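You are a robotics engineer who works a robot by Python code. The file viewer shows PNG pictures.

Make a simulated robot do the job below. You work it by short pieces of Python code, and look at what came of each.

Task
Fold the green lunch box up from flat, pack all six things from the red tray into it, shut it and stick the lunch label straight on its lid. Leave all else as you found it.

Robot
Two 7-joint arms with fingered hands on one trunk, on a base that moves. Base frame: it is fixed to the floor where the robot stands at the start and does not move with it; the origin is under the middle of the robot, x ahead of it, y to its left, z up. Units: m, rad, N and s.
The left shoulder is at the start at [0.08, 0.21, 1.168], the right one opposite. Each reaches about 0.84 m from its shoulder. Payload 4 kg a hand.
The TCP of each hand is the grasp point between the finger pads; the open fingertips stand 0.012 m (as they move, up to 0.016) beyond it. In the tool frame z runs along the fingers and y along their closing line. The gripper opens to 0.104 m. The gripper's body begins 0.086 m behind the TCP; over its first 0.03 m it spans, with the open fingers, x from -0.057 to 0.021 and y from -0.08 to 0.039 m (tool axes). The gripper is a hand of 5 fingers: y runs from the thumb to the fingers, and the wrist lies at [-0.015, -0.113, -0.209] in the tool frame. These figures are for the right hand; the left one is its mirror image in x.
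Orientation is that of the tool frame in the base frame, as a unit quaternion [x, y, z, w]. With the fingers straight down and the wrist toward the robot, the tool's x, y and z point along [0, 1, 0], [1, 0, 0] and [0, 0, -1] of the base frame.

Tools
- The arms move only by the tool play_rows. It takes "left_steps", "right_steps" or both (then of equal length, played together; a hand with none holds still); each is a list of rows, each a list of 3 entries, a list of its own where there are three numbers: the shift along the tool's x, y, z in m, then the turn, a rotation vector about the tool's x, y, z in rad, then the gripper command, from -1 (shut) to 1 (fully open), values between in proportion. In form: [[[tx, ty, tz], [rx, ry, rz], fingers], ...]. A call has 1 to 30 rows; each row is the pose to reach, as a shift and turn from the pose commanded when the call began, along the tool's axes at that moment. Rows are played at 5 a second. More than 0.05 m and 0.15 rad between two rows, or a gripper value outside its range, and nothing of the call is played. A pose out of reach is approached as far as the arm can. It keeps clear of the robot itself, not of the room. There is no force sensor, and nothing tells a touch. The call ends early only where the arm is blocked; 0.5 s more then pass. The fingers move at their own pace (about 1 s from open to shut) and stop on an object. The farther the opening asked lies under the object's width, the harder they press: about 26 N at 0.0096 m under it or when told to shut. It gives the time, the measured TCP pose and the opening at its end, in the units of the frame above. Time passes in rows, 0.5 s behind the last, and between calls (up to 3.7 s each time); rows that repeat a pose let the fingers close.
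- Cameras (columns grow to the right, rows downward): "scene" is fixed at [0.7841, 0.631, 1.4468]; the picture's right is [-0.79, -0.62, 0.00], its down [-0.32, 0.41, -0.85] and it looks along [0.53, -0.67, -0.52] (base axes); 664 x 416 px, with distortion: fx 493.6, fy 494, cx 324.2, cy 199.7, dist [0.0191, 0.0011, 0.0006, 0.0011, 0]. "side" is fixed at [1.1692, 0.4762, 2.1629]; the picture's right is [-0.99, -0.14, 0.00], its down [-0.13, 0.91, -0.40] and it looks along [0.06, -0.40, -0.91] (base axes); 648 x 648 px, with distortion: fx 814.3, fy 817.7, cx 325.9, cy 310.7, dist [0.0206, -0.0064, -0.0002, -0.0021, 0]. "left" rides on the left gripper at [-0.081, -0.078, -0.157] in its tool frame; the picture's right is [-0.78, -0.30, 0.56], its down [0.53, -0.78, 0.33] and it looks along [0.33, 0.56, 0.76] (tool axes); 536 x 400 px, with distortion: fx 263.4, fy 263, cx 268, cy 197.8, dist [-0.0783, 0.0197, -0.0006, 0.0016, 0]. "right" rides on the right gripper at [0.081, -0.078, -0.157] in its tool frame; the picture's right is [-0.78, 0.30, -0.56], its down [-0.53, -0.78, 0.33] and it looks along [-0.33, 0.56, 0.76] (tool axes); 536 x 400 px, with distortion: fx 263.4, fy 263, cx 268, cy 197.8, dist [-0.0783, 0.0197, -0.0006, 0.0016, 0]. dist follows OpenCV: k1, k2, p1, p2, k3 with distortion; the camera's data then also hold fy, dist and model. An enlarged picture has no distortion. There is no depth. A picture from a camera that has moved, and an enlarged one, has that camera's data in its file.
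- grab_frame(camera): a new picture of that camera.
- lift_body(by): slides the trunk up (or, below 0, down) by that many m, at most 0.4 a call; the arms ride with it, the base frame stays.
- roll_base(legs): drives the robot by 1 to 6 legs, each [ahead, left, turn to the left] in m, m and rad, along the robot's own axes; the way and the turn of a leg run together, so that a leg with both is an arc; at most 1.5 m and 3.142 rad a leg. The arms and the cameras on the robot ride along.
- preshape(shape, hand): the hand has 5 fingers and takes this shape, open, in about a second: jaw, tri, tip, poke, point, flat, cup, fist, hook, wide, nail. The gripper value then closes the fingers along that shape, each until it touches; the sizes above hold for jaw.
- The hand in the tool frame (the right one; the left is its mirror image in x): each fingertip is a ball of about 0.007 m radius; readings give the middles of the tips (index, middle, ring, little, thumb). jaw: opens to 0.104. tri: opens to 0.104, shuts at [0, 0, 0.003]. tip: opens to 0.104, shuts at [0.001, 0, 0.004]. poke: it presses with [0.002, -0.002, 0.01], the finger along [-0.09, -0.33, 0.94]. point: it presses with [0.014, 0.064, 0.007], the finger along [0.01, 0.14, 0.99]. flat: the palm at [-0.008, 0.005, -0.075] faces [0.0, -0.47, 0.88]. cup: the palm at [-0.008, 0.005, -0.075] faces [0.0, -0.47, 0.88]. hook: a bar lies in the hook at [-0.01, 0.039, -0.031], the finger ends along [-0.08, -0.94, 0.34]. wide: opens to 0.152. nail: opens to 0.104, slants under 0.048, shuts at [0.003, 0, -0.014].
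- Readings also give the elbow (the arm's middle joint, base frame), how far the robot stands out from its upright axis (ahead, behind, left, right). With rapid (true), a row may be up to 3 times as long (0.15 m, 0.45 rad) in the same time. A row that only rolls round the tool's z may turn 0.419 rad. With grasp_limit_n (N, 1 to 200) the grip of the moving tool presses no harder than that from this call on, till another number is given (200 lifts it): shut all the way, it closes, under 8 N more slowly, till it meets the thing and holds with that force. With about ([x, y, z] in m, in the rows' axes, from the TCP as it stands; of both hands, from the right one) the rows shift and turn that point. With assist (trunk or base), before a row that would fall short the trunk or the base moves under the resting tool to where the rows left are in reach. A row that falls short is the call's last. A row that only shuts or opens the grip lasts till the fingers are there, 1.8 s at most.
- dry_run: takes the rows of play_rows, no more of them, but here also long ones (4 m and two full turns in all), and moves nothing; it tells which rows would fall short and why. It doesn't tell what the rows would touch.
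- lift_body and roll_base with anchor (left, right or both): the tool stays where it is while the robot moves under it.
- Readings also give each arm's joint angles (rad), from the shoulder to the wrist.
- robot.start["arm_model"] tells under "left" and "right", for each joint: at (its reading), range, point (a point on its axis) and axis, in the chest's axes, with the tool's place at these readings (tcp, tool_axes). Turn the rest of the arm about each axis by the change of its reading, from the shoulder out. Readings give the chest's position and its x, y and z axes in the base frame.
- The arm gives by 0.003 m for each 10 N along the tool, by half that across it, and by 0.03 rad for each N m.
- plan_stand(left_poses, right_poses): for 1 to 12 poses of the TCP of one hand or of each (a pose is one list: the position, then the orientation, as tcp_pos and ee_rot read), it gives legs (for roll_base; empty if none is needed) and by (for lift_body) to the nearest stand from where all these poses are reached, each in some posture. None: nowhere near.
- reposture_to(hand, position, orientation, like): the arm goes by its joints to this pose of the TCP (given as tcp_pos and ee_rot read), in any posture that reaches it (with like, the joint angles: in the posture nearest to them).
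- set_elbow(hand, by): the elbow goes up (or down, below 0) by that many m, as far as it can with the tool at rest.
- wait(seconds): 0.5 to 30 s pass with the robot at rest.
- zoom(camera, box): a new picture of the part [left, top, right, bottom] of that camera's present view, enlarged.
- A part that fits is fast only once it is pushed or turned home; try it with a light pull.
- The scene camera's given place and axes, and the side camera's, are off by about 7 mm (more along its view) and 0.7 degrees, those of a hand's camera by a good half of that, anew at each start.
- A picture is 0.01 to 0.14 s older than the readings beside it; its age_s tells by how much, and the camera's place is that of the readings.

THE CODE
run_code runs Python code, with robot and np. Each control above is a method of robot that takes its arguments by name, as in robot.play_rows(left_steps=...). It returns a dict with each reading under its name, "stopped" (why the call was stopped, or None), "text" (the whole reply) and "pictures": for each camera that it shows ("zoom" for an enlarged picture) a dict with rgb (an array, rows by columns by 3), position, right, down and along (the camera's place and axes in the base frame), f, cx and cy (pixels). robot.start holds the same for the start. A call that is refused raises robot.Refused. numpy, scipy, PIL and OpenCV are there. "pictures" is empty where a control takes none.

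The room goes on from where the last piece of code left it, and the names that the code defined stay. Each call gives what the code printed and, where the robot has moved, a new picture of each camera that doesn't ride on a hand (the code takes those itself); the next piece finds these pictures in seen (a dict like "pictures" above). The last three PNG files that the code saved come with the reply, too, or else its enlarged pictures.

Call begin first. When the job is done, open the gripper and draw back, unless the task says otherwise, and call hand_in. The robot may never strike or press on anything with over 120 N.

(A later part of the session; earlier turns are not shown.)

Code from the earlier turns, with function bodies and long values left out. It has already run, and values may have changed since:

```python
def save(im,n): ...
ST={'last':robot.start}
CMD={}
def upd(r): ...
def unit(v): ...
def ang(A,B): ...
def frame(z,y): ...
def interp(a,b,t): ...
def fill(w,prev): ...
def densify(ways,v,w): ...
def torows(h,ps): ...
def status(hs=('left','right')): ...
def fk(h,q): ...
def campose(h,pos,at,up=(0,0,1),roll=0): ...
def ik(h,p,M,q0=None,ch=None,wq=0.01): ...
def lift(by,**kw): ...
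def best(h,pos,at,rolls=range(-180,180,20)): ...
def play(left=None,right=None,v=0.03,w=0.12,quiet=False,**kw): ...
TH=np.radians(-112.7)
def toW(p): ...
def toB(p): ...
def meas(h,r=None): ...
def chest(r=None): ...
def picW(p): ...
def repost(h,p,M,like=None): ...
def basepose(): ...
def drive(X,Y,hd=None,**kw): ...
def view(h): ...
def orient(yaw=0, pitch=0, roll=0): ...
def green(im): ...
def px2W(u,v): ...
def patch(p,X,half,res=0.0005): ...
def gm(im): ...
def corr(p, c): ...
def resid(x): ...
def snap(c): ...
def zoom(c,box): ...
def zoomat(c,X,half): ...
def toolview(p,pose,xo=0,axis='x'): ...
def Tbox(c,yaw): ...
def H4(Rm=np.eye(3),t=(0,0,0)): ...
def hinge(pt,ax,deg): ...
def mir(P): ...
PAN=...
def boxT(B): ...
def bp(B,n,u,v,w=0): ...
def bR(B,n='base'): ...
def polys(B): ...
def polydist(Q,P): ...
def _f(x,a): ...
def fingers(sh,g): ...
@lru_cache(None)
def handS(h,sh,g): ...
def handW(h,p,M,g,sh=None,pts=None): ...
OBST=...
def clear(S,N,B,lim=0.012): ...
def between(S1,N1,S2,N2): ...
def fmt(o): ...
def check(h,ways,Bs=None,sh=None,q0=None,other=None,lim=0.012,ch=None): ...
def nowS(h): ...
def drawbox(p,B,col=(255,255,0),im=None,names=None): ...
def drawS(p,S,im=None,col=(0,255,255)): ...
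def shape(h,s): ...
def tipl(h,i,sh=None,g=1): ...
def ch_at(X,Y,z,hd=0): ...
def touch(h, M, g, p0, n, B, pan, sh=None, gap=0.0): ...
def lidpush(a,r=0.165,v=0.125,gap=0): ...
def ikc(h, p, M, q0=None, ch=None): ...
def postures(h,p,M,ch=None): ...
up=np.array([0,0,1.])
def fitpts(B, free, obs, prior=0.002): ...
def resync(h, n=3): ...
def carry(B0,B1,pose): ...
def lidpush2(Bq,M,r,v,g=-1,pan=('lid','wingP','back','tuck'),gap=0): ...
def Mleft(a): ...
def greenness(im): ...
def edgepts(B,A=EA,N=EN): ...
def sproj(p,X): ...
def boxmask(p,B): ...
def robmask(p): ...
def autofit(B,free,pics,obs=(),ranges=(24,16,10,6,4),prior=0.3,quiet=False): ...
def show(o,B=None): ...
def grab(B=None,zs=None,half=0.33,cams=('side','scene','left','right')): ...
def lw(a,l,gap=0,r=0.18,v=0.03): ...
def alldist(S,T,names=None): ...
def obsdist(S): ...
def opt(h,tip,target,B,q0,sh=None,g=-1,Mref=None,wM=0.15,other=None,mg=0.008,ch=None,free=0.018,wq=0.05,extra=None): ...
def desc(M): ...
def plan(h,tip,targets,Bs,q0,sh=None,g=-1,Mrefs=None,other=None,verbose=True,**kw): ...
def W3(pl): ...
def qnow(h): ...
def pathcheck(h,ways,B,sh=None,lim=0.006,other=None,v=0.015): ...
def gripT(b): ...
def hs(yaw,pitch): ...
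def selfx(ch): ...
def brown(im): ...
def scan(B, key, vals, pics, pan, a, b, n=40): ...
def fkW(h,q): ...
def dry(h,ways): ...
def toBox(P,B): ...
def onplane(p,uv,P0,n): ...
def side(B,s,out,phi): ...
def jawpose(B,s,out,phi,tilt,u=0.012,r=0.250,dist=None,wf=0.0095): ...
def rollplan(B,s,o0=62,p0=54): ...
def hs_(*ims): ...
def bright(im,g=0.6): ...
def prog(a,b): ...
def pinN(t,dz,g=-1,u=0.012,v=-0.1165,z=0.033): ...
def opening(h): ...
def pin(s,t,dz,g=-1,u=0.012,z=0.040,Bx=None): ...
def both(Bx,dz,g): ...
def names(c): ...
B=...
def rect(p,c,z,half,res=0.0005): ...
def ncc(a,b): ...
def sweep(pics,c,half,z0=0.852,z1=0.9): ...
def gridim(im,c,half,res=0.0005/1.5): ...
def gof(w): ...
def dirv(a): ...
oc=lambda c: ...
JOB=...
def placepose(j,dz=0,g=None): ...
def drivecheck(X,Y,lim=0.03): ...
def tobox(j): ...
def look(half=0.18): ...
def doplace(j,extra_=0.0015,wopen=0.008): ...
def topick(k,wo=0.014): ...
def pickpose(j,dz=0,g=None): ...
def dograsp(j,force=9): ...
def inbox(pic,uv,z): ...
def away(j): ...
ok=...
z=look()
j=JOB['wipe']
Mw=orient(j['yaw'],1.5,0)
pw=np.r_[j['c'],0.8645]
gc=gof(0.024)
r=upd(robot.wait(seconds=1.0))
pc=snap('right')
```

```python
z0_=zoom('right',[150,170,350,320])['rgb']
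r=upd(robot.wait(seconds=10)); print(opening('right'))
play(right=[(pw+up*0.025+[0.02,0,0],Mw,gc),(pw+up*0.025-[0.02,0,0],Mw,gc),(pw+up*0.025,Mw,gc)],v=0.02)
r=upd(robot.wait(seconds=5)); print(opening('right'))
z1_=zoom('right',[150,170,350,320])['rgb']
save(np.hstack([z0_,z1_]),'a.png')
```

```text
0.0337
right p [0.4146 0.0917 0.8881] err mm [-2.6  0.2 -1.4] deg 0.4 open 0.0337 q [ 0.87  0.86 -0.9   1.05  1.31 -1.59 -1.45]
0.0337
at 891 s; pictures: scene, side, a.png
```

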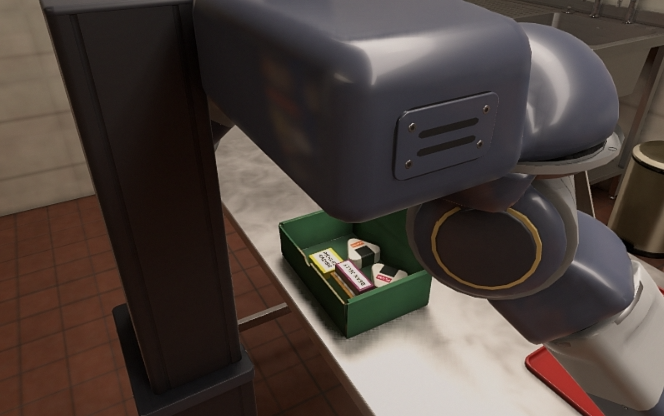

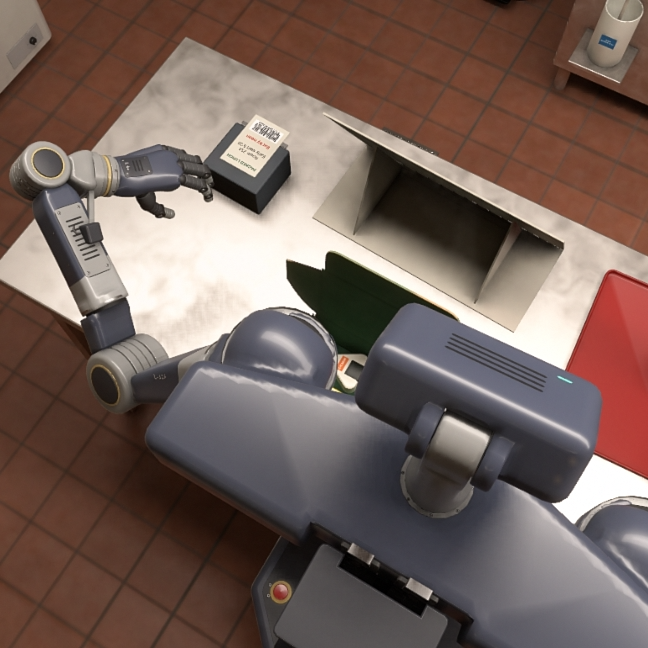

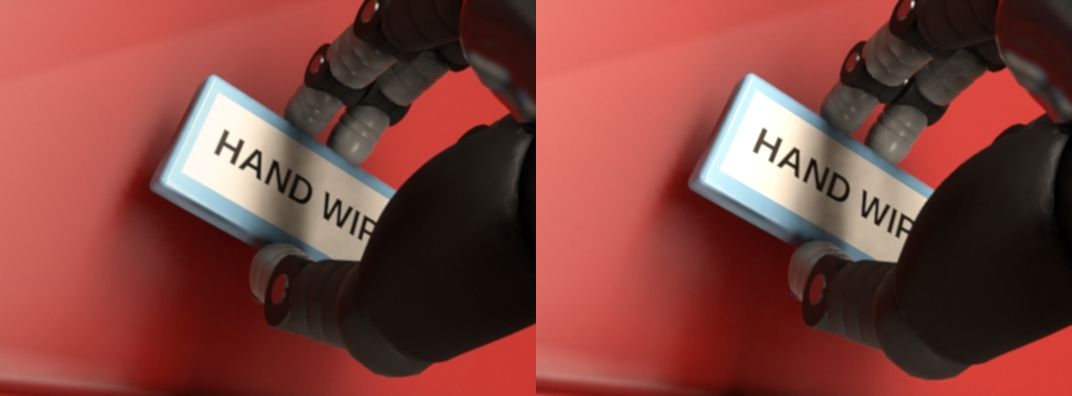

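```python
j['uv']=(0.0275,-0.046); j['z0']=0.0185; j['h']=0.0125
ok=play(right=[pickpose(j,0.05,gc)],v=0.012,quiet=True) and tobox(j); print(opening('right'))
pc=snap('right'); pm,Mm=meas('right')
im2=gridim(rect(pc,pm[:2],0.863+pm[2]-0.8665,0.05,0.00025),pm[:2],0.05)
save(np.hstack([bright(pc['rgb']),bright(im2)]),'a.png')
S,N=handW('right',*placepose(j,0),'tri',None); print(fmt(clear(S,N,B,0.012)))
```

```text
path right clear  q_end [ 1.2  0.6 -0.8  1.9  1.1 -1.8 -0.7]
None [] [-0.3822  0.6157 -0.0008]
path right clear  q_end [ 0.2  0.6 -1.1  1.8  0.1 -1.7  0.9]
right p [0.0852 0.6046 0.9609] err mm [ 2.3  0.2 -0.6] deg 0.3 open 0.0337 q [ 0.22  0.64 -1.07  1.82  0.07 -1.7   0.9 ]
0.0337
front:thumb1+6
at 902 s; pictures: scene, side, a.png
```

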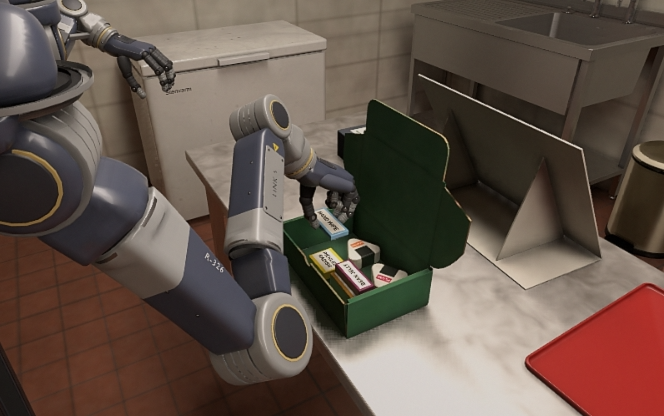

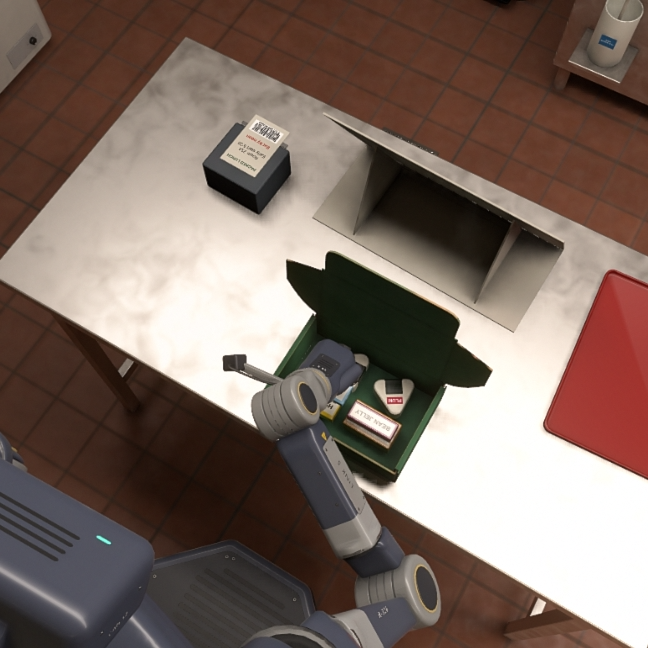

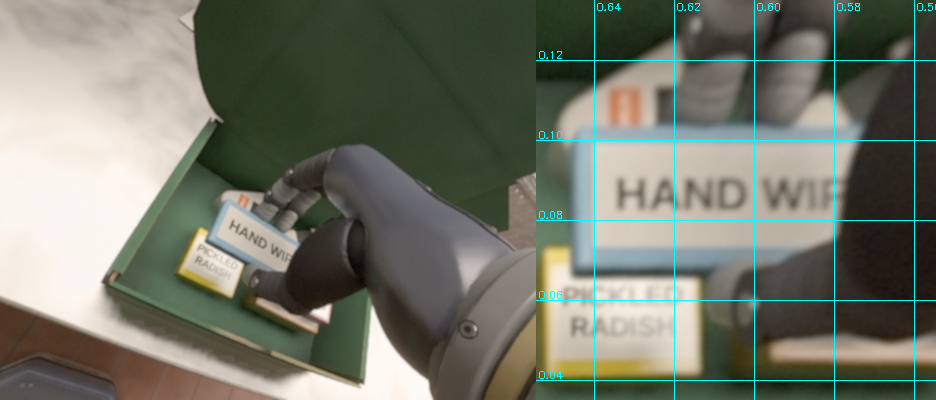

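```python
ok=doplace(j,0.001,0.006); pc=snap('right')
if ok: ok=away(j)
z=look(); save(bright(pc['rgb']),'b.png')
```

```text
right p [0.0841 0.6051 0.8837] err mm [1.2 0.8 1.7] deg 0.3 open 0.0322 q [ 0.32  0.48 -1.19  1.7  -0.06 -1.47  0.91]
right p [0.0848 0.6031 0.974 ] err mm [ 2.  -1.3  0. ] deg 0.3 open 0.0408 q [ 0.2   0.68 -1.04  1.83  0.09 -1.74  0.91]
path right clear  q_end [ 1.2  0.6 -0.8  1.8  1.1 -1.8 -0.7]
at 912 s; pictures: scene, side, a.png, b.png
```

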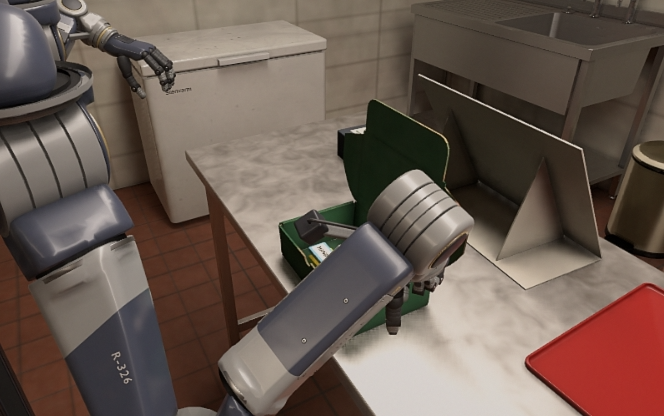

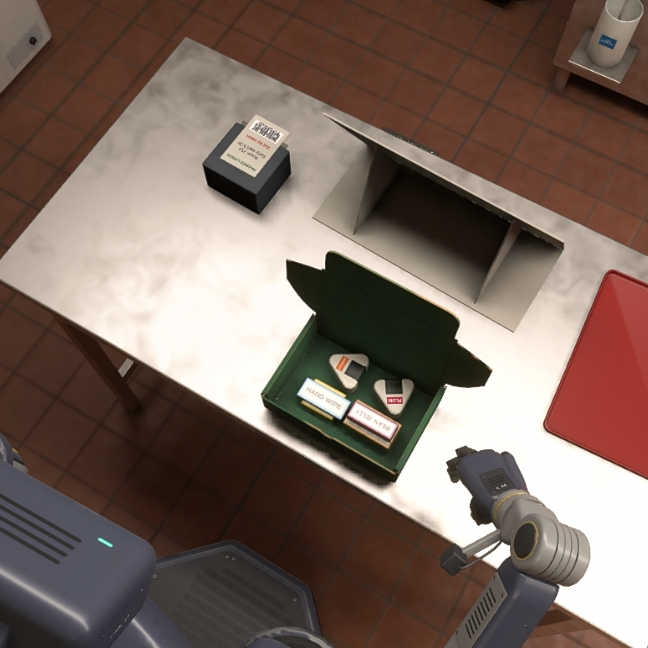

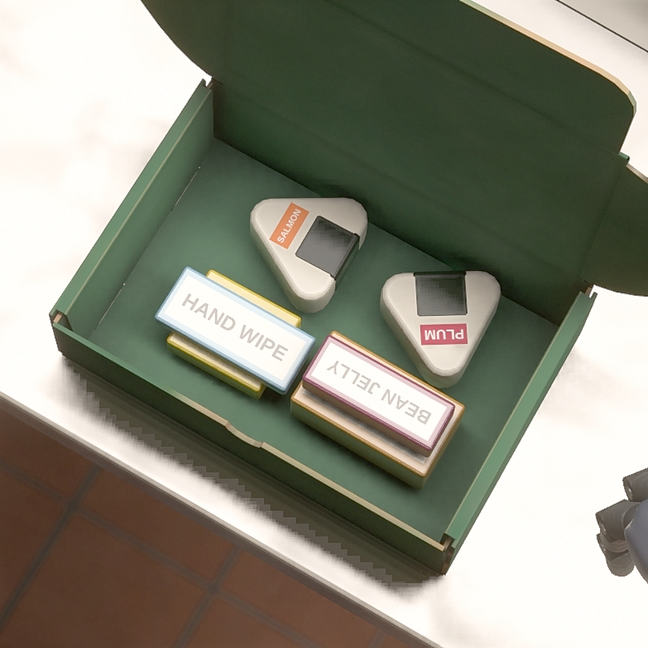

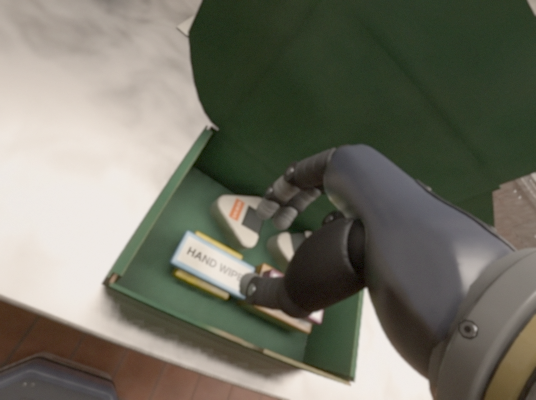

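```python
for k in ('back','lid','tuck','wingP','front'): print(k,PAN[k])
S,N=handW('right',np.zeros(3),np.eye(3),1,'flat',None)
for n in dict.fromkeys(N):
    idx=[i for i,m in enumerate(N) if m==n]
    print(' ',n,np.round(S[idx[0]]*1000).astype(int),np.round(S[idx[-1]]*1000).astype(int))
print(TH)
o=grab(B,half=0.3)
B=autofit(B,['x','y','yaw','back','front','lid'],o,ranges=(10,8,6,4))
for w in (-0.002,0,0.002): print(w,np.round(toBox(bp(B,'lid',-0.3065,0.0,w),B),4))
z1=zoomat('side',bp(B,'base',-0.08,0.13,0.14),0.12); z2=zoomat('side',bp(B,'base',-0.08,-0.13,0.14),0.12)
save(bright(z1['rgb']),'a.png'); save(bright(z2['rgb']),'b.png')
```

```text
back ('base', (-0.08, 0), (0, 1, 0), [(-0.08, -0.12), (-0.1525, -0.12), (-0.1525, 0.12), (-0.08, 0.12)])
lid ('back', (-0.1525, 0), (0, 1, 0), [(-0.1525, -0.112), (-0.307, -0.112), (-0.307, 0.112), (-0.1525, 0.112)])
tuck ('lid', (-0.307, 0), (0, 1, 0), [(-0.307, -0.107), (-0.35, -0.107), (-0.366, -0.1), (-0.373, -0.085), (-0.373, 0.085), (-0.366, 0.1), (-0.35, 0.107), (-0.307, 0.107)])
wingP ('lid', (0, 0.112), (1, 0, 0), [(-0.155, 0.112), (-0.158, 0.125), (-0.17, 0.143), (-0.19, 0.159), (-0.22, 0.175), (-0.277, 0.175), (-0.3, 0.112)])
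front ('base', (0.08, 0), (0, -1, 0), [(0.08, -0.12), (0.1515, -0.12), (0.1515, 0.12), (0.08, 0.12)])
  index0 [  9  29 -83  10] [ 11  64 -53   9]
  index1 [ 11  64 -53   9] [ 11  83 -37   8]
  index2 [ 11  83 -37   8] [ 12  97 -25   7]
  middle0 [-11  31 -83  10] [-11  70 -50   9]
  middle1 [-11  70 -50   9] [-11  91 -32   8]
  middle2 [-11  91 -32   8] [-11 105 -19   7]
  ring0 [-30  28 -84  10] [-32  64 -53   9]
  ring1 [-32  64 -53   9] [-32  83 -36   8]
  ring2 [-32  83 -36   8] [-33  97 -24   7]
  little0 [-47  22 -85  10] [-51  49 -58   9]
  little1 [-51  49 -58   9] [-53  63 -44   8]
  little2 [-53  63 -44   8] [-54  74 -33   7]
  thumb0 [  4 -28 -88  14] [ 23  16 -67  11]
  thumb1 [ 23  16 -67  11] [ 34  39 -56   9]
  thumb2 [ 34  39 -56   9] [ 41  56 -48   7]
  palm [  8  22 -89  13] [ -32  -42 -117   21]
  flange [ -15  -58 -137   37] [ -15  -90 -180   40]
  wrist [ -20 -113 -209   55] [ -10 -113 -209   55]
  stalk [  15  -75 -160   12] [  86  -86 -168   12]
  cam [  86  -86 -168   23] [  86  -86 -168   23]
-1.9669860669976094
x=0.1117 y=0.5588 yaw=-180.5(0.1) back=90.8(0.5) front=91.0(1.0) lid=-3.3(0.6) | n [179, 32, 111, 156] med 0.75
-0.002 [-0.088   0.      0.2262]
0 [-0.086   0.      0.2263]
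0.002 [-0.084   0.      0.2264]
at 912 s; pictures: a.png, b.png
```

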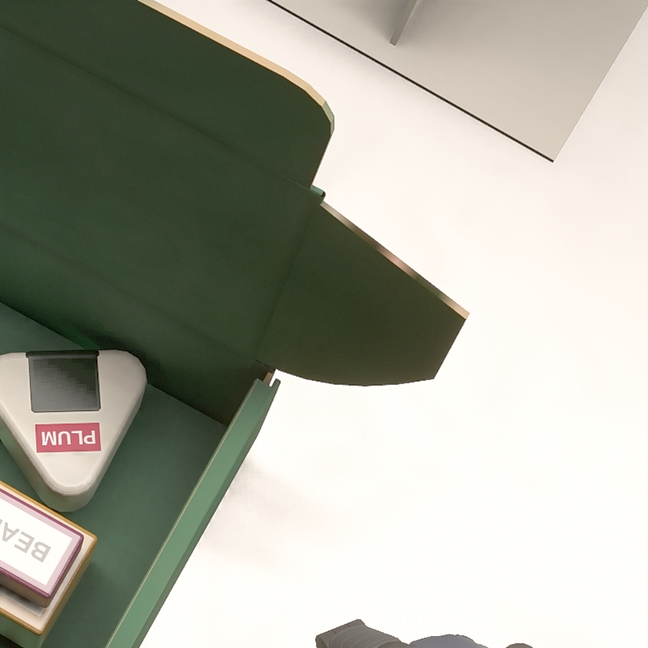

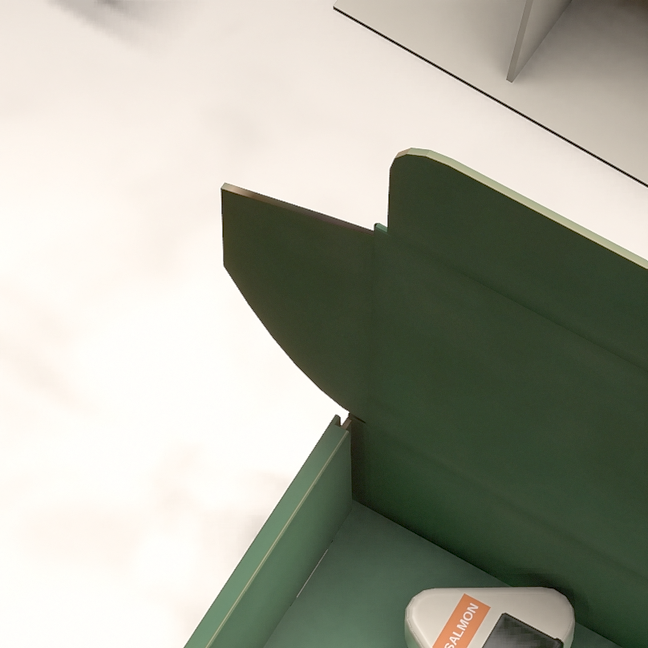

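```python
OBST['door']=((-1.4,-0.59),(0.10,0.23),(0,2.1))
B=dict(B,x=0.1112,y=0.5587,yaw=-180.0,back=89.0,lid=-1.3,front=89)
def axes(Bx=None):
    T=boxT(Bx or B)['base']; return T[:3,0].copy(),T[:3,1].copy()
bu,bv=axes()
FD=unit(np.array([0,0.766,0.643])); FN=np.array([0,-FD[2],FD[1]]); FT=np.array([-0.011,0.105,-0.019])
def flatM(fd,n):
    fd=unit(fd); n=unit(n-fd*(n@fd)); A=np.c_[np.cross(fd,n),fd,n]; T_=np.c_[np.cross(FD,FN),FD,FN]
    return A@T_.T
def flatpose(h,tipc,fd,n):
    M=flatM(fd,n); t=FT*([1,1,1] if h=='right' else [-1,1,1]); return (tipc-M@t,M,1.0)
def tuckpose(phi,al,d=0.026,mode='edge',r=0.042,back=0.0,lift_=0.0,v=0.0):
    b=dict(B,tuck=phi); a=np.radians(al); fd=-bu*np.cos(a)-up*np.sin(a); n=bu*np.sin(a)-up*np.cos(a)
    if mode=='edge':
        E=max([bp(b,'tuck',-0.373,v,w) for w in (0,-0.0025)],key=lambda e:-(e@n))
        tip=E-n*0.008+fd*d
    else: tip=bp(b,'tuck',-0.307-r,v,-0.0025-0.007)
    return flatpose('right',tip-bu*back+up*lift_,fd,n),b
tp=[tuckpose(0,10,back=0.018,lift_=0.03),tuckpose(0,10,back=0.018,lift_=0.001),tuckpose(0,10),tuckpose(10,10),tuckpose(20,7),tuckpose(30,5),tuckpose(45,3),tuckpose(60,3),tuckpose(75,3),tuckpose(86,3),tuckpose(92,12,mode='tip',r=0.040),tuckpose(98,20,mode='tip',r=0.040)]
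for stand,zc in (((-0.52,0.6),1.262),((-0.52,0.6),1.38),((-0.58,0.64),1.38)):
    ch=ch_at(*stand,zc); q=qnow('right'); print(stand,zc)
    for w,b in tp[1::2]:
        q,e,a,pts=ik('right',w[0],w[1],q,ch); S,N=handW('right',*w,'flat',pts)
        print('  ',b['tuck'],np.round(q,1),round(e,4),fmt(clear(S,N,b,0.03)))
```

```text
(-0.52, 0.6) 1.262
   0 [ 0.1  0.9 -0.9  1.4 -0.1 -1.1  0.8] 0.0 tuck:little2-4
   10 [ 0.1  0.9 -0.9  1.5 -0.1 -1.2  0.8] 0.0 tuck:little2-2
   30 [ 0.2  0.8 -0.9  1.6 -0.3 -1.1  0.9] 0.0 tuck:little2-2
   60 [ 0.2  0.6 -1.   1.6 -0.4 -1.1  1. ] 0.0 tuck:little2-1
   86 [ 0.3  0.6 -1.   1.6 -0.5 -1.   1. ] 0.0 tuck:little2-1
   98 [ 0.2  0.7 -0.9  1.7 -0.1 -1.4  0.8] 0.0 tuck:middle2+1
(-0.52, 0.6) 1.38
   0 [ 0.1  0.7 -0.9  1.2 -0.3 -0.9  1. ] 0.0 tuck:little2-4
   10 [ 0.2  0.7 -0.9  1.3 -0.4 -0.9  1. ] 0.0 tuck:little2-2
   30 [ 0.2  0.6 -1.   1.4 -0.6 -0.9  1.1] 0.0 tuck:little2-2
   60 [ 0.2  0.4 -1.   1.4 -0.7 -0.8  1.2] 0.0 tuck:little2-1
   86 [ 0.2  0.4 -1.   1.4 -0.8 -0.8  1.3] 0.0 tuck:little2-1
   98 [ 0.2  0.5 -1.   1.5 -0.3 -1.1  0.9] 0.0 tuck:middle2+1
(-0.58, 0.64) 1.38
   0 [ 0.1  0.8 -0.8  1.  -0.3 -0.7  0.9] 0.0 tuck:little2-4
   10 [ 0.1  0.8 -0.8  1.1 -0.3 -0.7  0.9] 0.0 tuck:little2-2
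   30 [ 0.2  0.6 -0.8  1.2 -0.5 -0.7  1. ] 0.0 tuck:little2-2
   60 [ 0.2  0.5 -0.8  1.2 -0.7 -0.6  1.1] 0.0 tuck:little2-1
   86 [ 0.2  0.5 -0.8  1.2 -0.8 -0.6  1.2] 0.0 tuck:little2-1
   98 [ 0.2  0.6 -0.8  1.3 -0.2 -0.9  0.8] 0.0 tuck:middle2+1
at 912 s; pictures: none, as the robot has not moved
```

```python
def wingpose(s,phi,al,theta=None,be=0,d=0.026,mode='edge',r=0.040,sc=0.100,back=0.0,out=0.0,Bx=None):
    Bx=Bx or B; sg=1 if s=='P' else -1; h='right' if s=='P' else 'left'
    b=dict(Bx,**{'wing'+s:phi}); 
    if theta is not None: b['lid']=theta
    bu,bv=axes(Bx); a=np.radians(al); be=np.radians(be); inw=-sg*bv; fw=-bu*np.cos(be)-up*np.sin(be)
    fd=fw*np.cos(a)+inw*np.sin(a); n=inw*np.cos(a)-fw*np.sin(a)
    if mode=='edge':
        E=max([bp(b,'wing'+s,-0.1525-sc,sg*0.175,w) for w in (0,-0.0025)],key=lambda e:-(e@n)); tip=E-n*0.008+fd*d
    else: tip=bp(b,'wing'+s,-0.1525-sc,sg*(0.112+r),-0.0025-0.007)
    return flatpose(h,tip-bu*back-inw*out,fd,n),b
for stand,zc in (((-0.48,0.56),1.262),((-0.52,0.56),1.262),((-0.48,0.56),1.33)):
    ch=ch_at(*stand,zc); q=qnow('right'); print(stand,zc)
    for w,b in [wingpose('P',0,18,be=15),wingpose('P',40,18,be=15),wingpose('P',72,18,be=15),wingpose('P',97,22,be=15,mode='tip'),wingpose('P',95,22,theta=50,be=15,mode='tip',Bx=dict(B,tuck=62))]:
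        q,e,a,pts=ik('right',w[0],w[1],q,ch); S,N=handW('right',*w,'flat',pts)
        print('  ',b['wingP'],np.round(q,1),round(e,4),fmt(clear(S,N,b,0.03)),'elbow',np.round(S[N.index('elbow') if isinstance(N,list) else list(N).index('elbow')][:3],2))
shape('right','flat'); print(np.round(np.array(ST['last']['right_fingertips'])*1000,1).tolist())
t=np.array(ST['last']['right_fingertips']); print(np.round(t@FD*1000,1),np.round(t@FN*1000,1))
```

```text
(-0.48, 0.56) 1.262
   0 [ 0.6  0.4 -0.6  1.5  1.1 -0.7  0.9] 0.0 wingP:ring2-3 elbow [-0.24  0.29  1.03]
   40 [ 0.7  0.3 -0.6  1.7  1.  -0.8  0.9] 0.0 wingP:ring2-2 elbow [-0.27  0.3   1.02]
   72 [ 0.6  0.2 -0.6  1.8  0.9 -0.8  1. ] 0.0 wingP:ring2-2 elbow [-0.29  0.32  1.02]
   97 [ 0.6  0.2 -0.6  1.8  1.  -0.8  0.9] 0.0 wingP:middle2+1 elbow [-0.29  0.32  1.02]
   95 [ 0.7 -0.2 -0.5  1.8  1.1 -0.9  0.5] 0.0 front:little1+3 lid:index2+19 tuck:thumb2+16 feP:little2-2 wingP:middle2+1 outP:little2-7 strP:little2-5 innP:little2+2 elbow [-0.37  0.36  1.  ]
(-0.52, 0.56) 1.262
   0 [ 0.5  0.5 -0.6  1.3  1.1 -0.7  0.8] 0.0 wingP:ring2-3 elbow [-0.24  0.28  1.04]
   40 [ 0.6  0.4 -0.6  1.5  1.  -0.7  0.9] 0.0 wingP:ring2-2 elbow [-0.28  0.3   1.03]
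   72 [ 0.5  0.3 -0.6  1.6  0.9 -0.7  1. ] 0.0 wingP:ring2-2 elbow [-0.29  0.31  1.02]
   97 [ 0.5  0.3 -0.6  1.6  1.  -0.8  1. ] 0.0 wingP:middle2+1 elbow [-0.29  0.31  1.02]
   95 [ 0.6  0.  -0.5  1.7  1.1 -0.8  0.6] 0.0 front:little1+3 lid:index2+19 tuck:thumb2+16 feP:little2-2 wingP:middle2+1 outP:little2-7 strP:little2-5 innP:little2+2 elbow [-0.37  0.34  1.  ]
(-0.48, 0.56) 1.33
   0 [ 0.7  0.4 -0.7  1.4  1.3 -0.6  0.6] 0.0 wingP:ring2-3 elbow [-0.24  0.29  1.07]
   40 [ 0.7  0.2 -0.7  1.5  1.2 -0.7  0.6] 0.0 wingP:ring2-2 elbow [-0.28  0.31  1.06]
   72 [ 0.7  0.1 -0.7  1.6  1.1 -0.6  0.7] 0.0 wingP:ring2-2 elbow [-0.3   0.33  1.06]
   97 [ 0.7  0.1 -0.7  1.6  1.1 -0.7  0.6] 0.0 wingP:middle2+1 elbow [-0.3   0.33  1.06]
   95 [ 0.8 -0.2 -0.6  1.6  1.3 -0.8  0.2] 0.0 front:little1+3 lid:index2+19 tuck:thumb2+16 feP:little2-2 wingP:middle2+1 outP:little2-7 strP:little2-5 innP:little2+2 elbow [-0.37  0.37  1.05]
[[10.4, 91.8, -19.7], [-11.1, 105.6, -19.3], [-32.8, 90.2, -16.5], [-56.2, 64.4, -26.5], [44.7, 54.2, -45.7]]
[57.6 68.5 58.5 32.3 12.1] [-74.1 -82.7 -70.6 -61.7 -69.8]
at 913 s; pictures: scene, side
```

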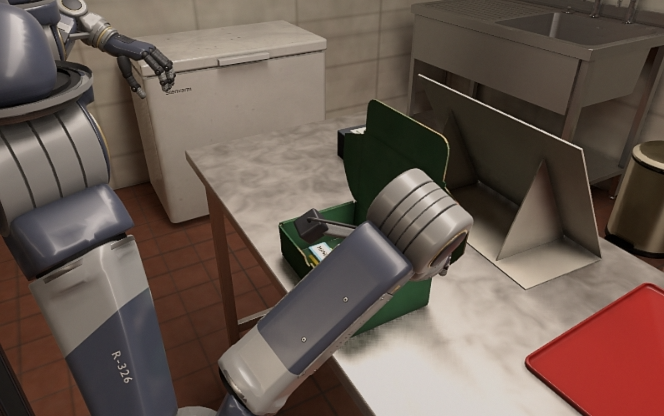

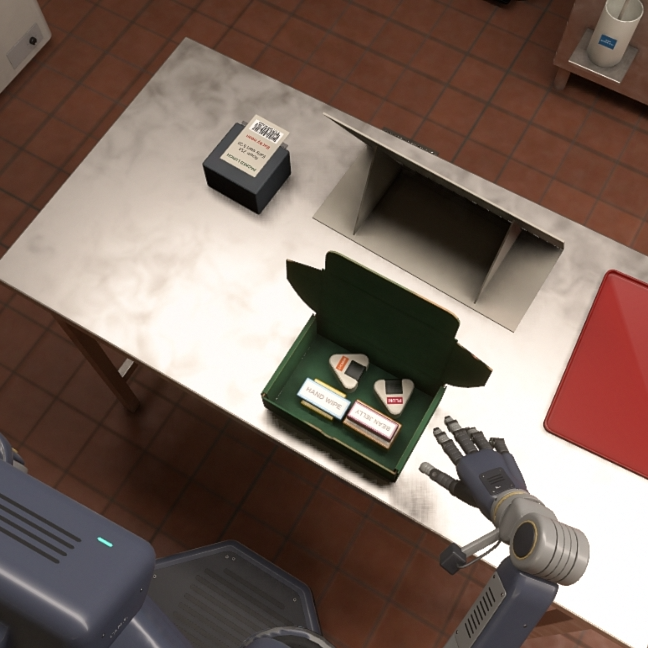

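```python
shape('left','flat')
for i in range(2):
    r=upd(robot.wait(seconds=1.5))
    for h in ('right','left'):
        t=np.array(r[h+'_fingertips']); print(h,np.round(t[:,0]*1000,1),np.round(t@FD*1000,1),np.round(t@FN*1000,1))
print(CMD['right'][2],CMD['left'][2])
```

```text
right [ 11.9 -10.5 -32.  -54.9  40.9] [58.2 68.8 59.1 34.  12.4] [-79.8 -83.4 -80.4 -75.9 -71.7]
left [-11.6  11.8  32.7  55.  -39. ] [57.6 69.8 59.7 34.  12.7] [-81.3 -82.1 -79.9 -76.  -73.1]
right [ 11.9 -10.5 -32.  -54.9  40.9] [58.2 68.8 59.1 34.  12.4] [-79.8 -83.4 -80.4 -75.9 -71.7]
left [-11.6  11.8  32.7  55.  -41. ] [57.6 69.8 59.7 34.  12.7] [-81.3 -82.1 -79.9 -76.  -71.9]
1.0 1.0
at 916 s; pictures: scene, side
```

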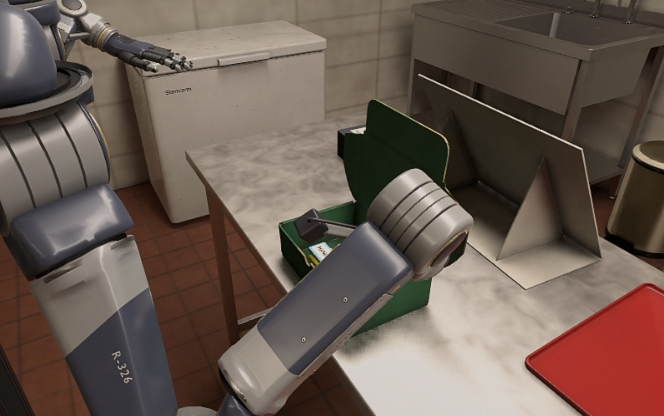

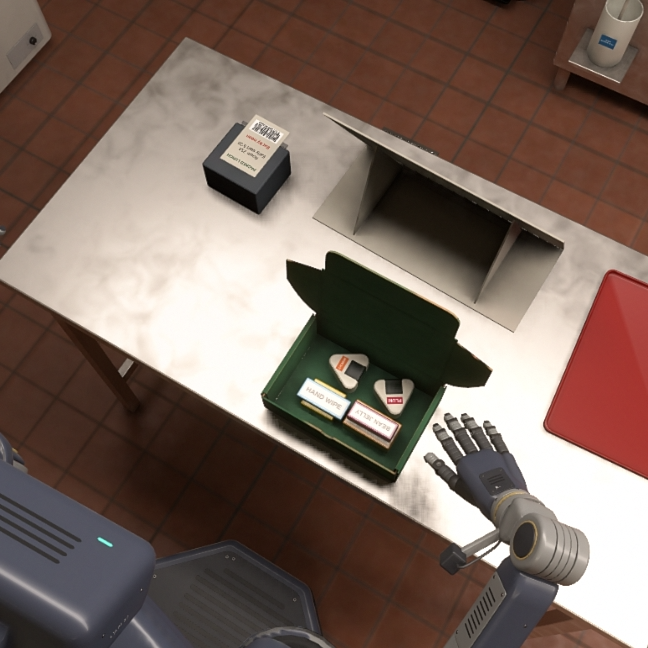

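```python
def tuckpose(phi,al,d=0.024,mode='edge',r=0.042,back=0.0,lift_=0.0,v=0.0):
    b=dict(B,tuck=phi); a=np.radians(al); fd=-bu*np.cos(a)-up*np.sin(a); n=bu*np.sin(a)-up*np.cos(a)
    if mode=='edge':
        E=max([bp(b,'tuck',-0.373,v,w) for w in (0,-0.0025)],key=lambda e:-(e@n))
        tip=E-n*0.0092+fd*d
    else: tip=bp(b,'tuck',-0.307-r,v,-0.0025-0.007)
    return flatpose('right',tip-bu*back+up*lift_,fd,n),b
if drivecheck(-0.50,0.56): drive(-0.50,0.56,0); resync(['left','right'])
w0=tuckpose(0,10,back=0.008,lift_=0.03)[0]
wr_=[(np.array([-0.05,0.33,1.10]),orient(30,25,0),1),(w0[0]+np.array([-0.10,-0.08,0.05]),w0[1],1),(w0[0]+up*0.03,w0[1],1),w0]
wl0=wingpose('N',0,18,be=10,out=0.10,back=-0.03)[0]
wl_=[(np.array([-0.10,0.98,1.06]),wl0[1],1),wl0]
a=pathcheck('right',wr_,B,'flat',lim=0.015); b=pathcheck('left',wl_,B,'flat',lim=0.015)
if a and b:
    play(left=wl_,v=0.03,grasp_limit_n=200); play(right=wr_,v=0.03,grasp_limit_n=200)
    o=grab(B,half=0.3); show(o,B)
```

```text
None [] [-0.5039  0.5621  0.1138]
path right clear  q_end [ 0.   1.  -0.9  1.4 -0.1 -1.3  0.9]
path left clear  q_end [ 1.   0.5 -0.9  1.4  1.6 -0.7  0.5]
left p [0.1076 0.7773 1.0484] err mm [-1.3  1.   2.3] deg 0.1 open 0.0958 q [ 0.99  0.48 -0.8   1.44  1.5  -0.8   0.53]
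right p [0.1555 0.5726 1.1109] err mm [-0.1  2.9  0.3] deg 0.3 open 0.0 q [ 0.04  1.   -0.9   1.45 -0.11 -1.31  0.9 ]
at 930 s; pictures: scene, side, a.png, b.png, c.png
```

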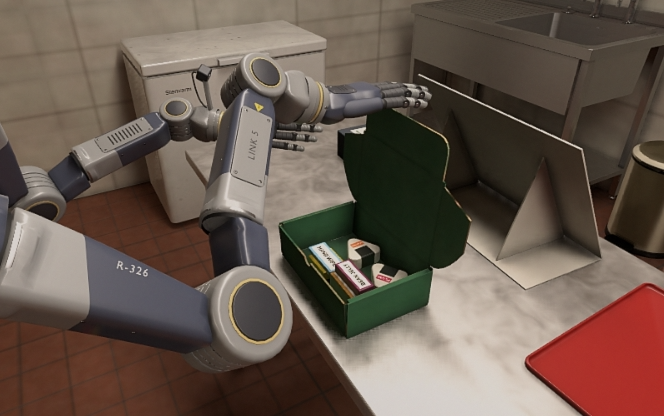

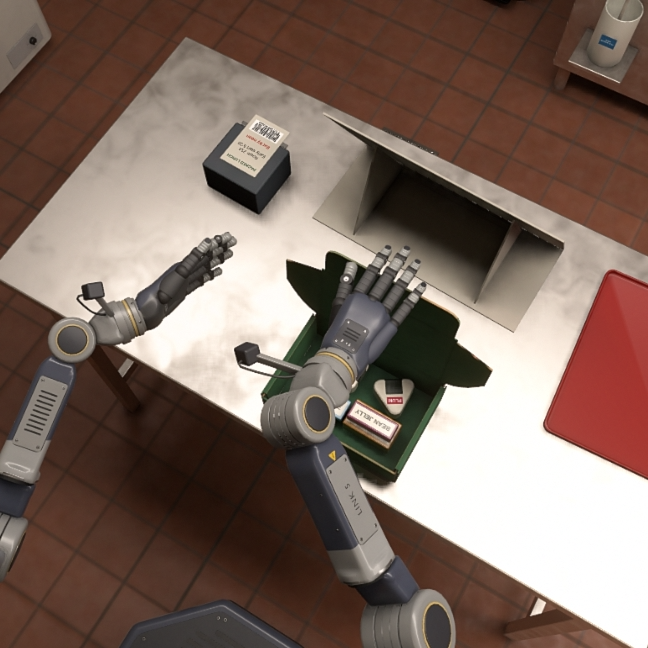

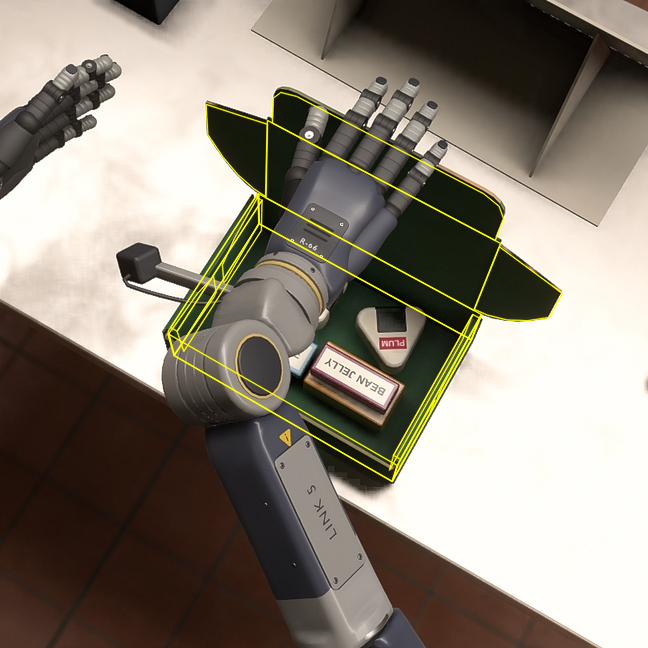

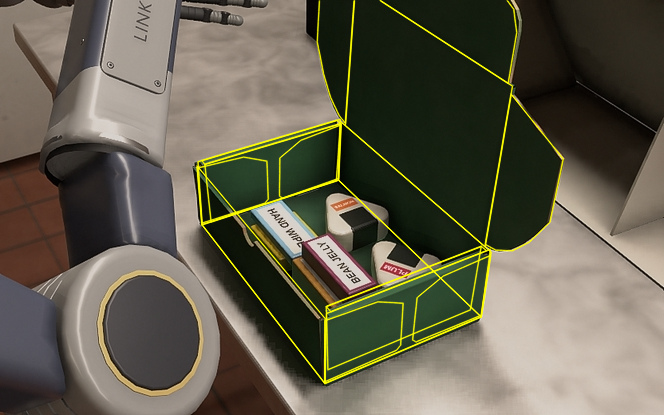

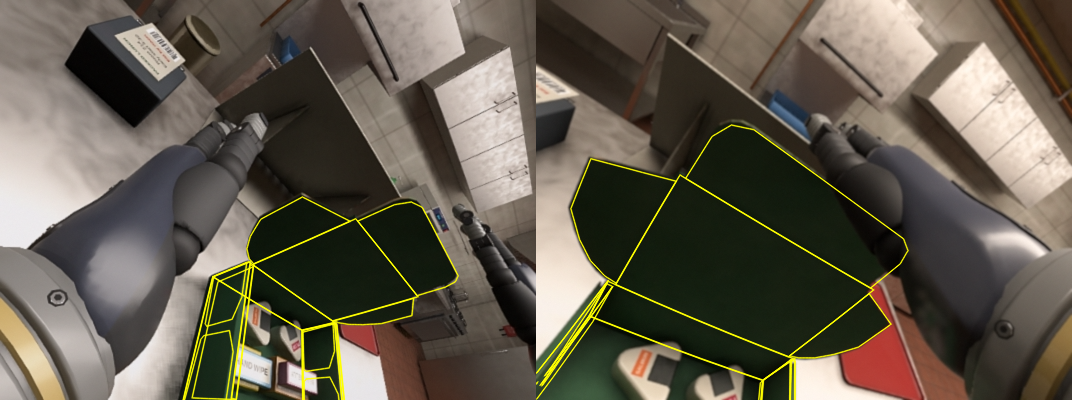

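```python
Bf=autofit(B,['lid','tuck','wingP','wingN'],o,ranges=(8,6,4))
tp=[tuckpose(0,10,back=0.008,lift_=0.008),tuckpose(0,10,back=0.006,lift_=0.003),tuckpose(4,10,lift_=0.002),tuckpose(10,10,lift_=0.001),tuckpose(18,8),tuckpose(26,6)]
play(right=[tp[0][0]],v=0.008,quiet=True)
play(right=[w for w,b in tp[1:]],v=0.004)
o=grab(B,half=0.3)
Bf=autofit(dict(B,tuck=22),['lid','tuck'],o,ranges=(14,10,8,6,4))
show(o,Bf)
```

```text
lid=-1.1(0.2) tuck=-0.4(0.8) wingP=-0.1(0.7) wingN=0.2(0.4) | n [131, 217, 182, 81] med 1.25
right p [0.1223 0.5704 1.0746] err mm [-0.6  0.7  2.1] deg 0.4 open 0.0 q [ 0.11  0.82 -1.    1.59 -0.31 -1.28  0.99]
lid=2.0(0.1) tuck=-0.3(0.9) | n [139, 221, 161, 89] med 1.25
at 933 s; pictures: scene, side, a.png, b.png, c.png
```

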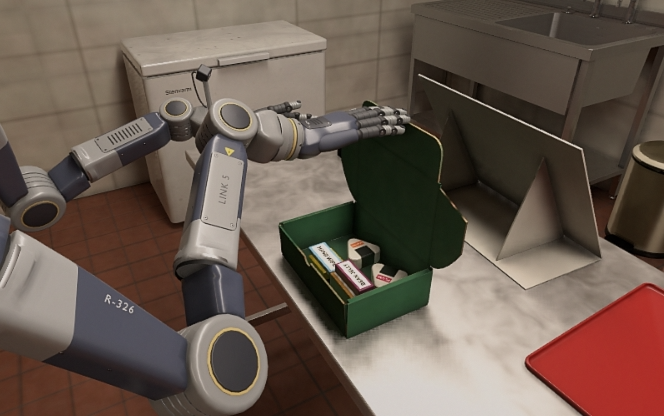

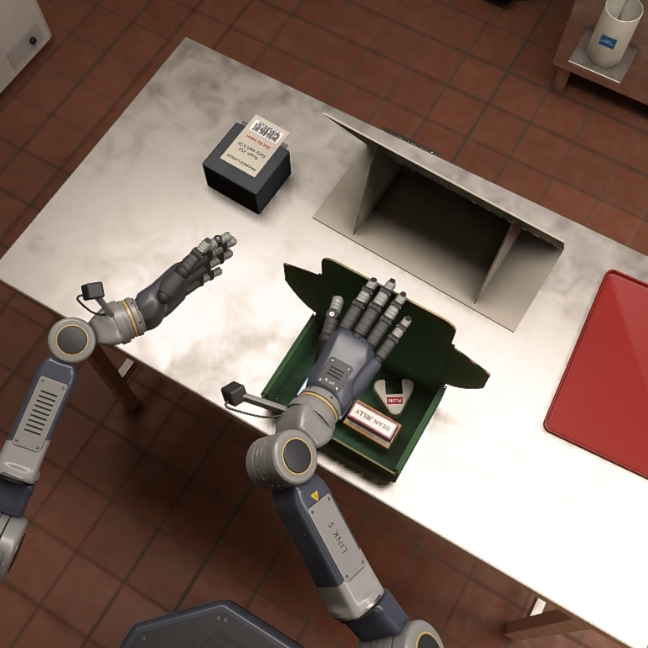

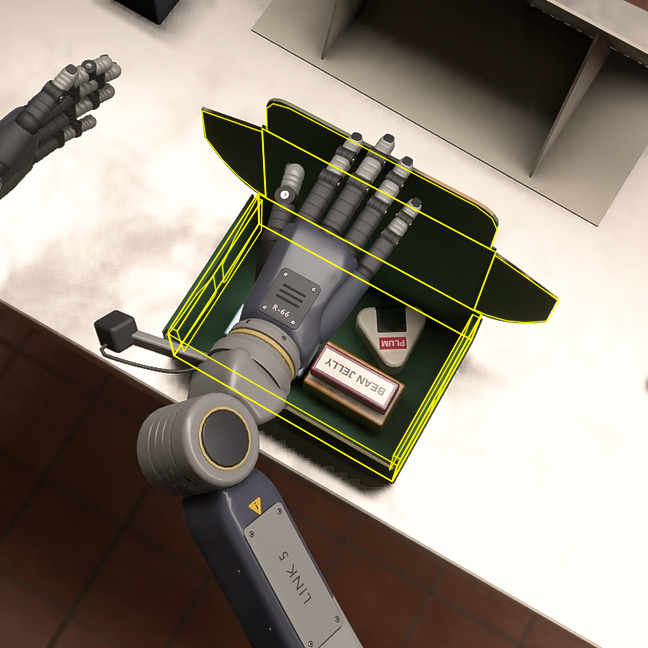

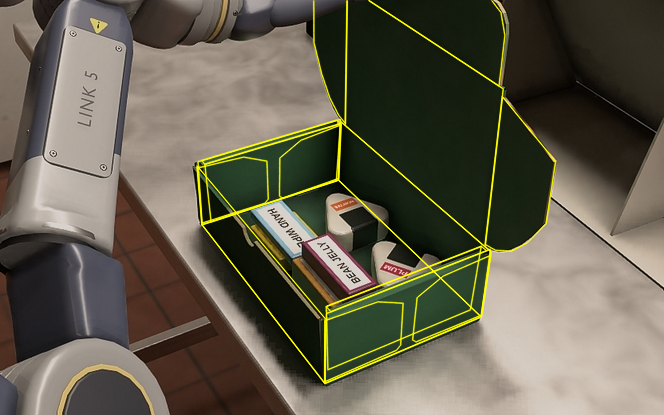

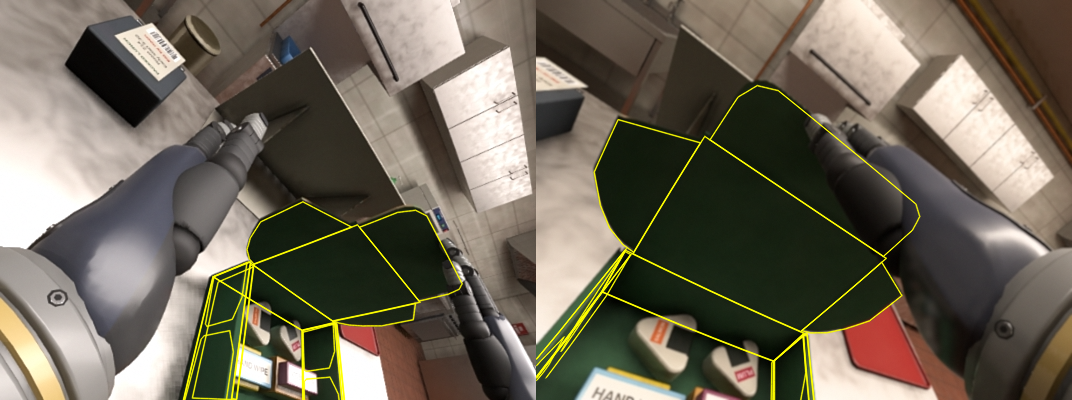

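```python
r=ST['last']; t=np.array(r['right_fingertips']); print(np.round(t@FD*1000,1),np.round(t@FN*1000,1))
pm,Mm=meas('right'); tw=pm+t@Mm.T; print(np.round([toBox(x_,B) for x_ in tw],4))
print(np.round(toBox(bp(Bf,'tuck',-0.373,0,0),B),4))
X_=bp(Bf,'tuck',-0.373,0,0)
save(np.hstack([bright(zoomat('left',X_,0.06)['rgb']),bright(zoomat('right',X_,0.05)['rgb'])]),'a.png'); save(bright(zoomat('scene',X_,0.08)['rgb']),'b.png')
```

```text
[58.4 68.6 59.6 34.  12.4] [-81.6 -84.5 -82.3 -75.9 -71.7]
[[-0.0772 -0.0236  0.2981]
 [-0.0877 -0.0004  0.3   ]
 [-0.0785  0.0208  0.2987]
 [-0.0524  0.0431  0.2948]
 [-0.0303 -0.0526  0.2928]]
[-0.0776  0.      0.293 ]
at 933 s; pictures: a.png, b.png
```

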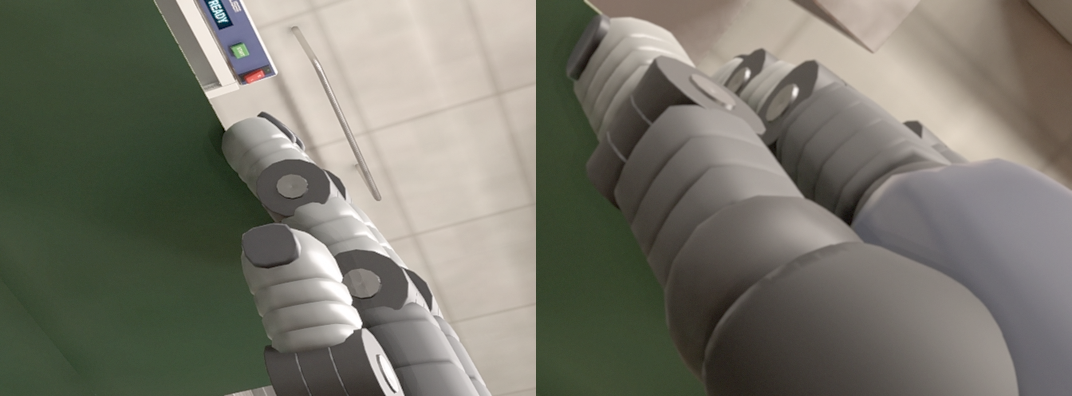

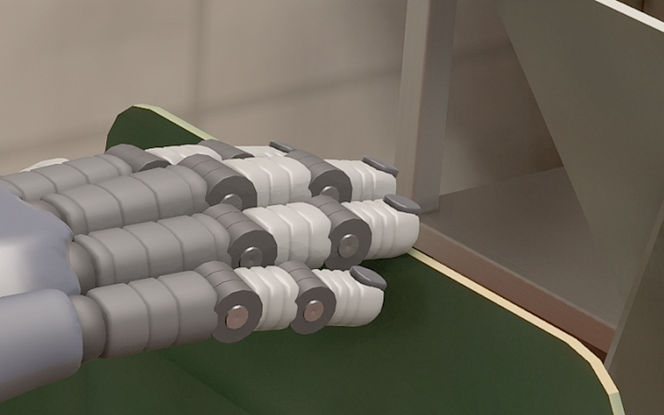

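```python
def edgepose(u,z,al,d=0.024):
    a=np.radians(al); fd=-bu*np.cos(a)-up*np.sin(a); n=bu*np.sin(a)-up*np.cos(a)
    return flatpose('right',bp(B,'base',u,0,z)-n*0.0092+fd*d,fd,n)
def edgeof(th,ph): return toBox(bp(dict(B,lid=th,tuck=ph),'tuck',-0.373,0,-0.00125),B)[[0,2]]
p,M,g=CMD['right']
play(right=[(p-bu*0.010+up*0.002,M,g),(p-bu*0.012+up*0.015,M,g)],v=0.004,quiet=True)
e0=edgeof(-1.2,0); print(e0)
play(right=[edgepose(e0[0],e0[1]+0.012,6,0.026)],v=0.01,quiet=True)
def tipinfo():
    t=np.array(ST['last']['right_fingertips']); pm,Mm=meas('right'); return np.round(t[:3]@FN*1000,1),np.round((pm-CMD['right'][0])*1000,1)
for dz in (0.002,0,-0.002,-0.004,-0.005):
    play(right=[edgepose(e0[0],e0[1]+dz,6,0.026)],v=0.002,quiet=True); print(dz,*tipinfo())
X_=bp(B,'tuck',-0.373,0,0)
save(bright(zoomat('left',X_,0.06)['rgb']),'a.png'); save(bright(zoomat('scene',X_,0.08)['rgb']),'b.png')
```

```text
[-0.091   0.2928]
0.002 [-80.4 -78.8 -80.2] [-0.   1.6  0.7]
0 [-80.4 -83.2 -80.2] [ 0.1  0.9 -0.9]
-0.002 [-82.  -82.5 -80.2] [-0.7  1.1  0.8]
-0.004 [-81.9 -82.5 -82.1] [-0.7  1.2 -0. ]
-0.005 [-81.3 -82.5 -81.6] [-2.  -0.4  3.2]
at 940 s; pictures: scene, side, a.png, b.png
```

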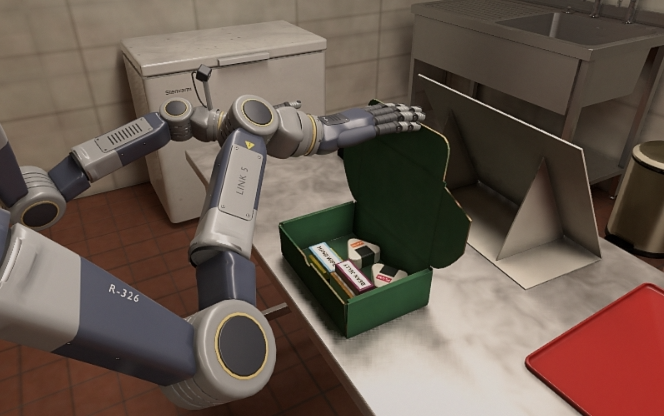

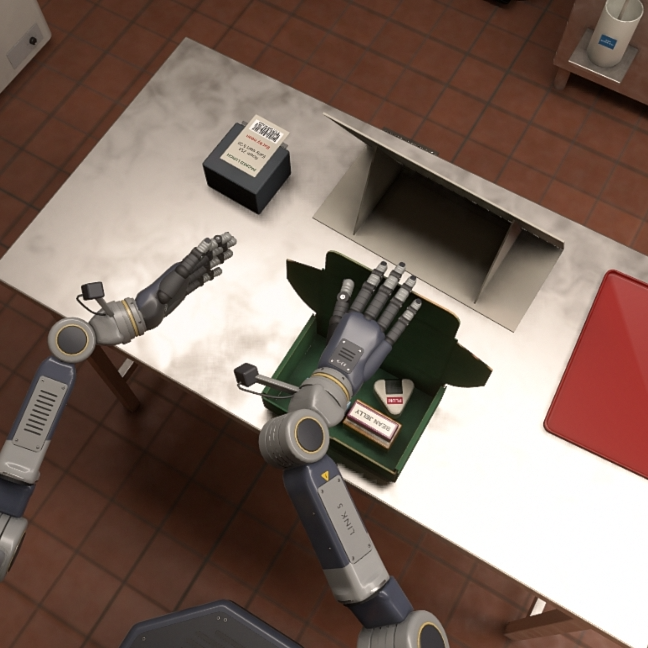

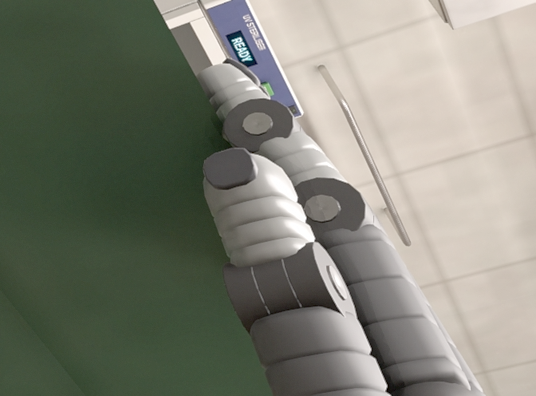

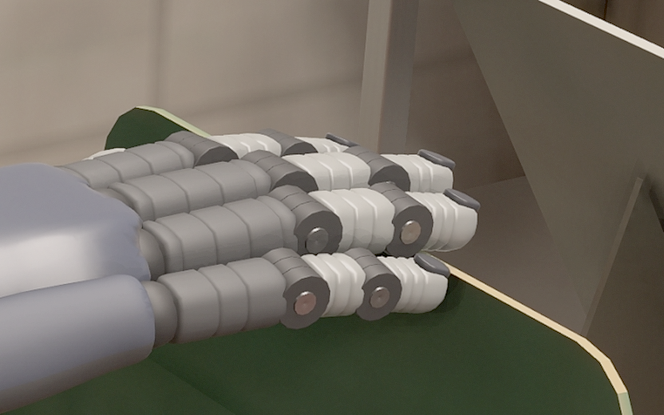

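```python
OFF=-0.0035
ws_=[edgepose(*(edgeof(th,0)+[0,OFF-0.001]),6,0.026) for th in (-1.2,1,3,5,7,9)]
play(right=ws_,v=0.004,quiet=True); print(*tipinfo())
o=grab(B,half=0.3); Bf=autofit(dict(B,lid=8,tuck=3),['lid','tuck'],o,ranges=(14,10,8,6,4))
e1=edgeof(9,0)
play(right=[edgepose(e1[0],e1[1]+OFF-0.006,6,0.026)],v=0.002,quiet=True); print(*tipinfo())
o=grab(B,half=0.3); Bf=autofit(dict(B,lid=4,tuck=15),['lid','tuck'],o,ranges=(14,10,8,6,4))
show(o,Bf)
```

```text
[-81.9 -83.6 -87. ] [-0.9  1.8  1.9]
lid=8.0(0.1) tuck=1.0(0.7) | n [122, 226, 151, 96] med 1.25
[-81.8 -85.8 -84.3] [-1.6  1.5  4.3]
lid=8.5(0.1) tuck=0.7(0.7) | n [123, 219, 151, 93] med 1.25
at 944 s; pictures: scene, side, a.png, b.png, c.png
```

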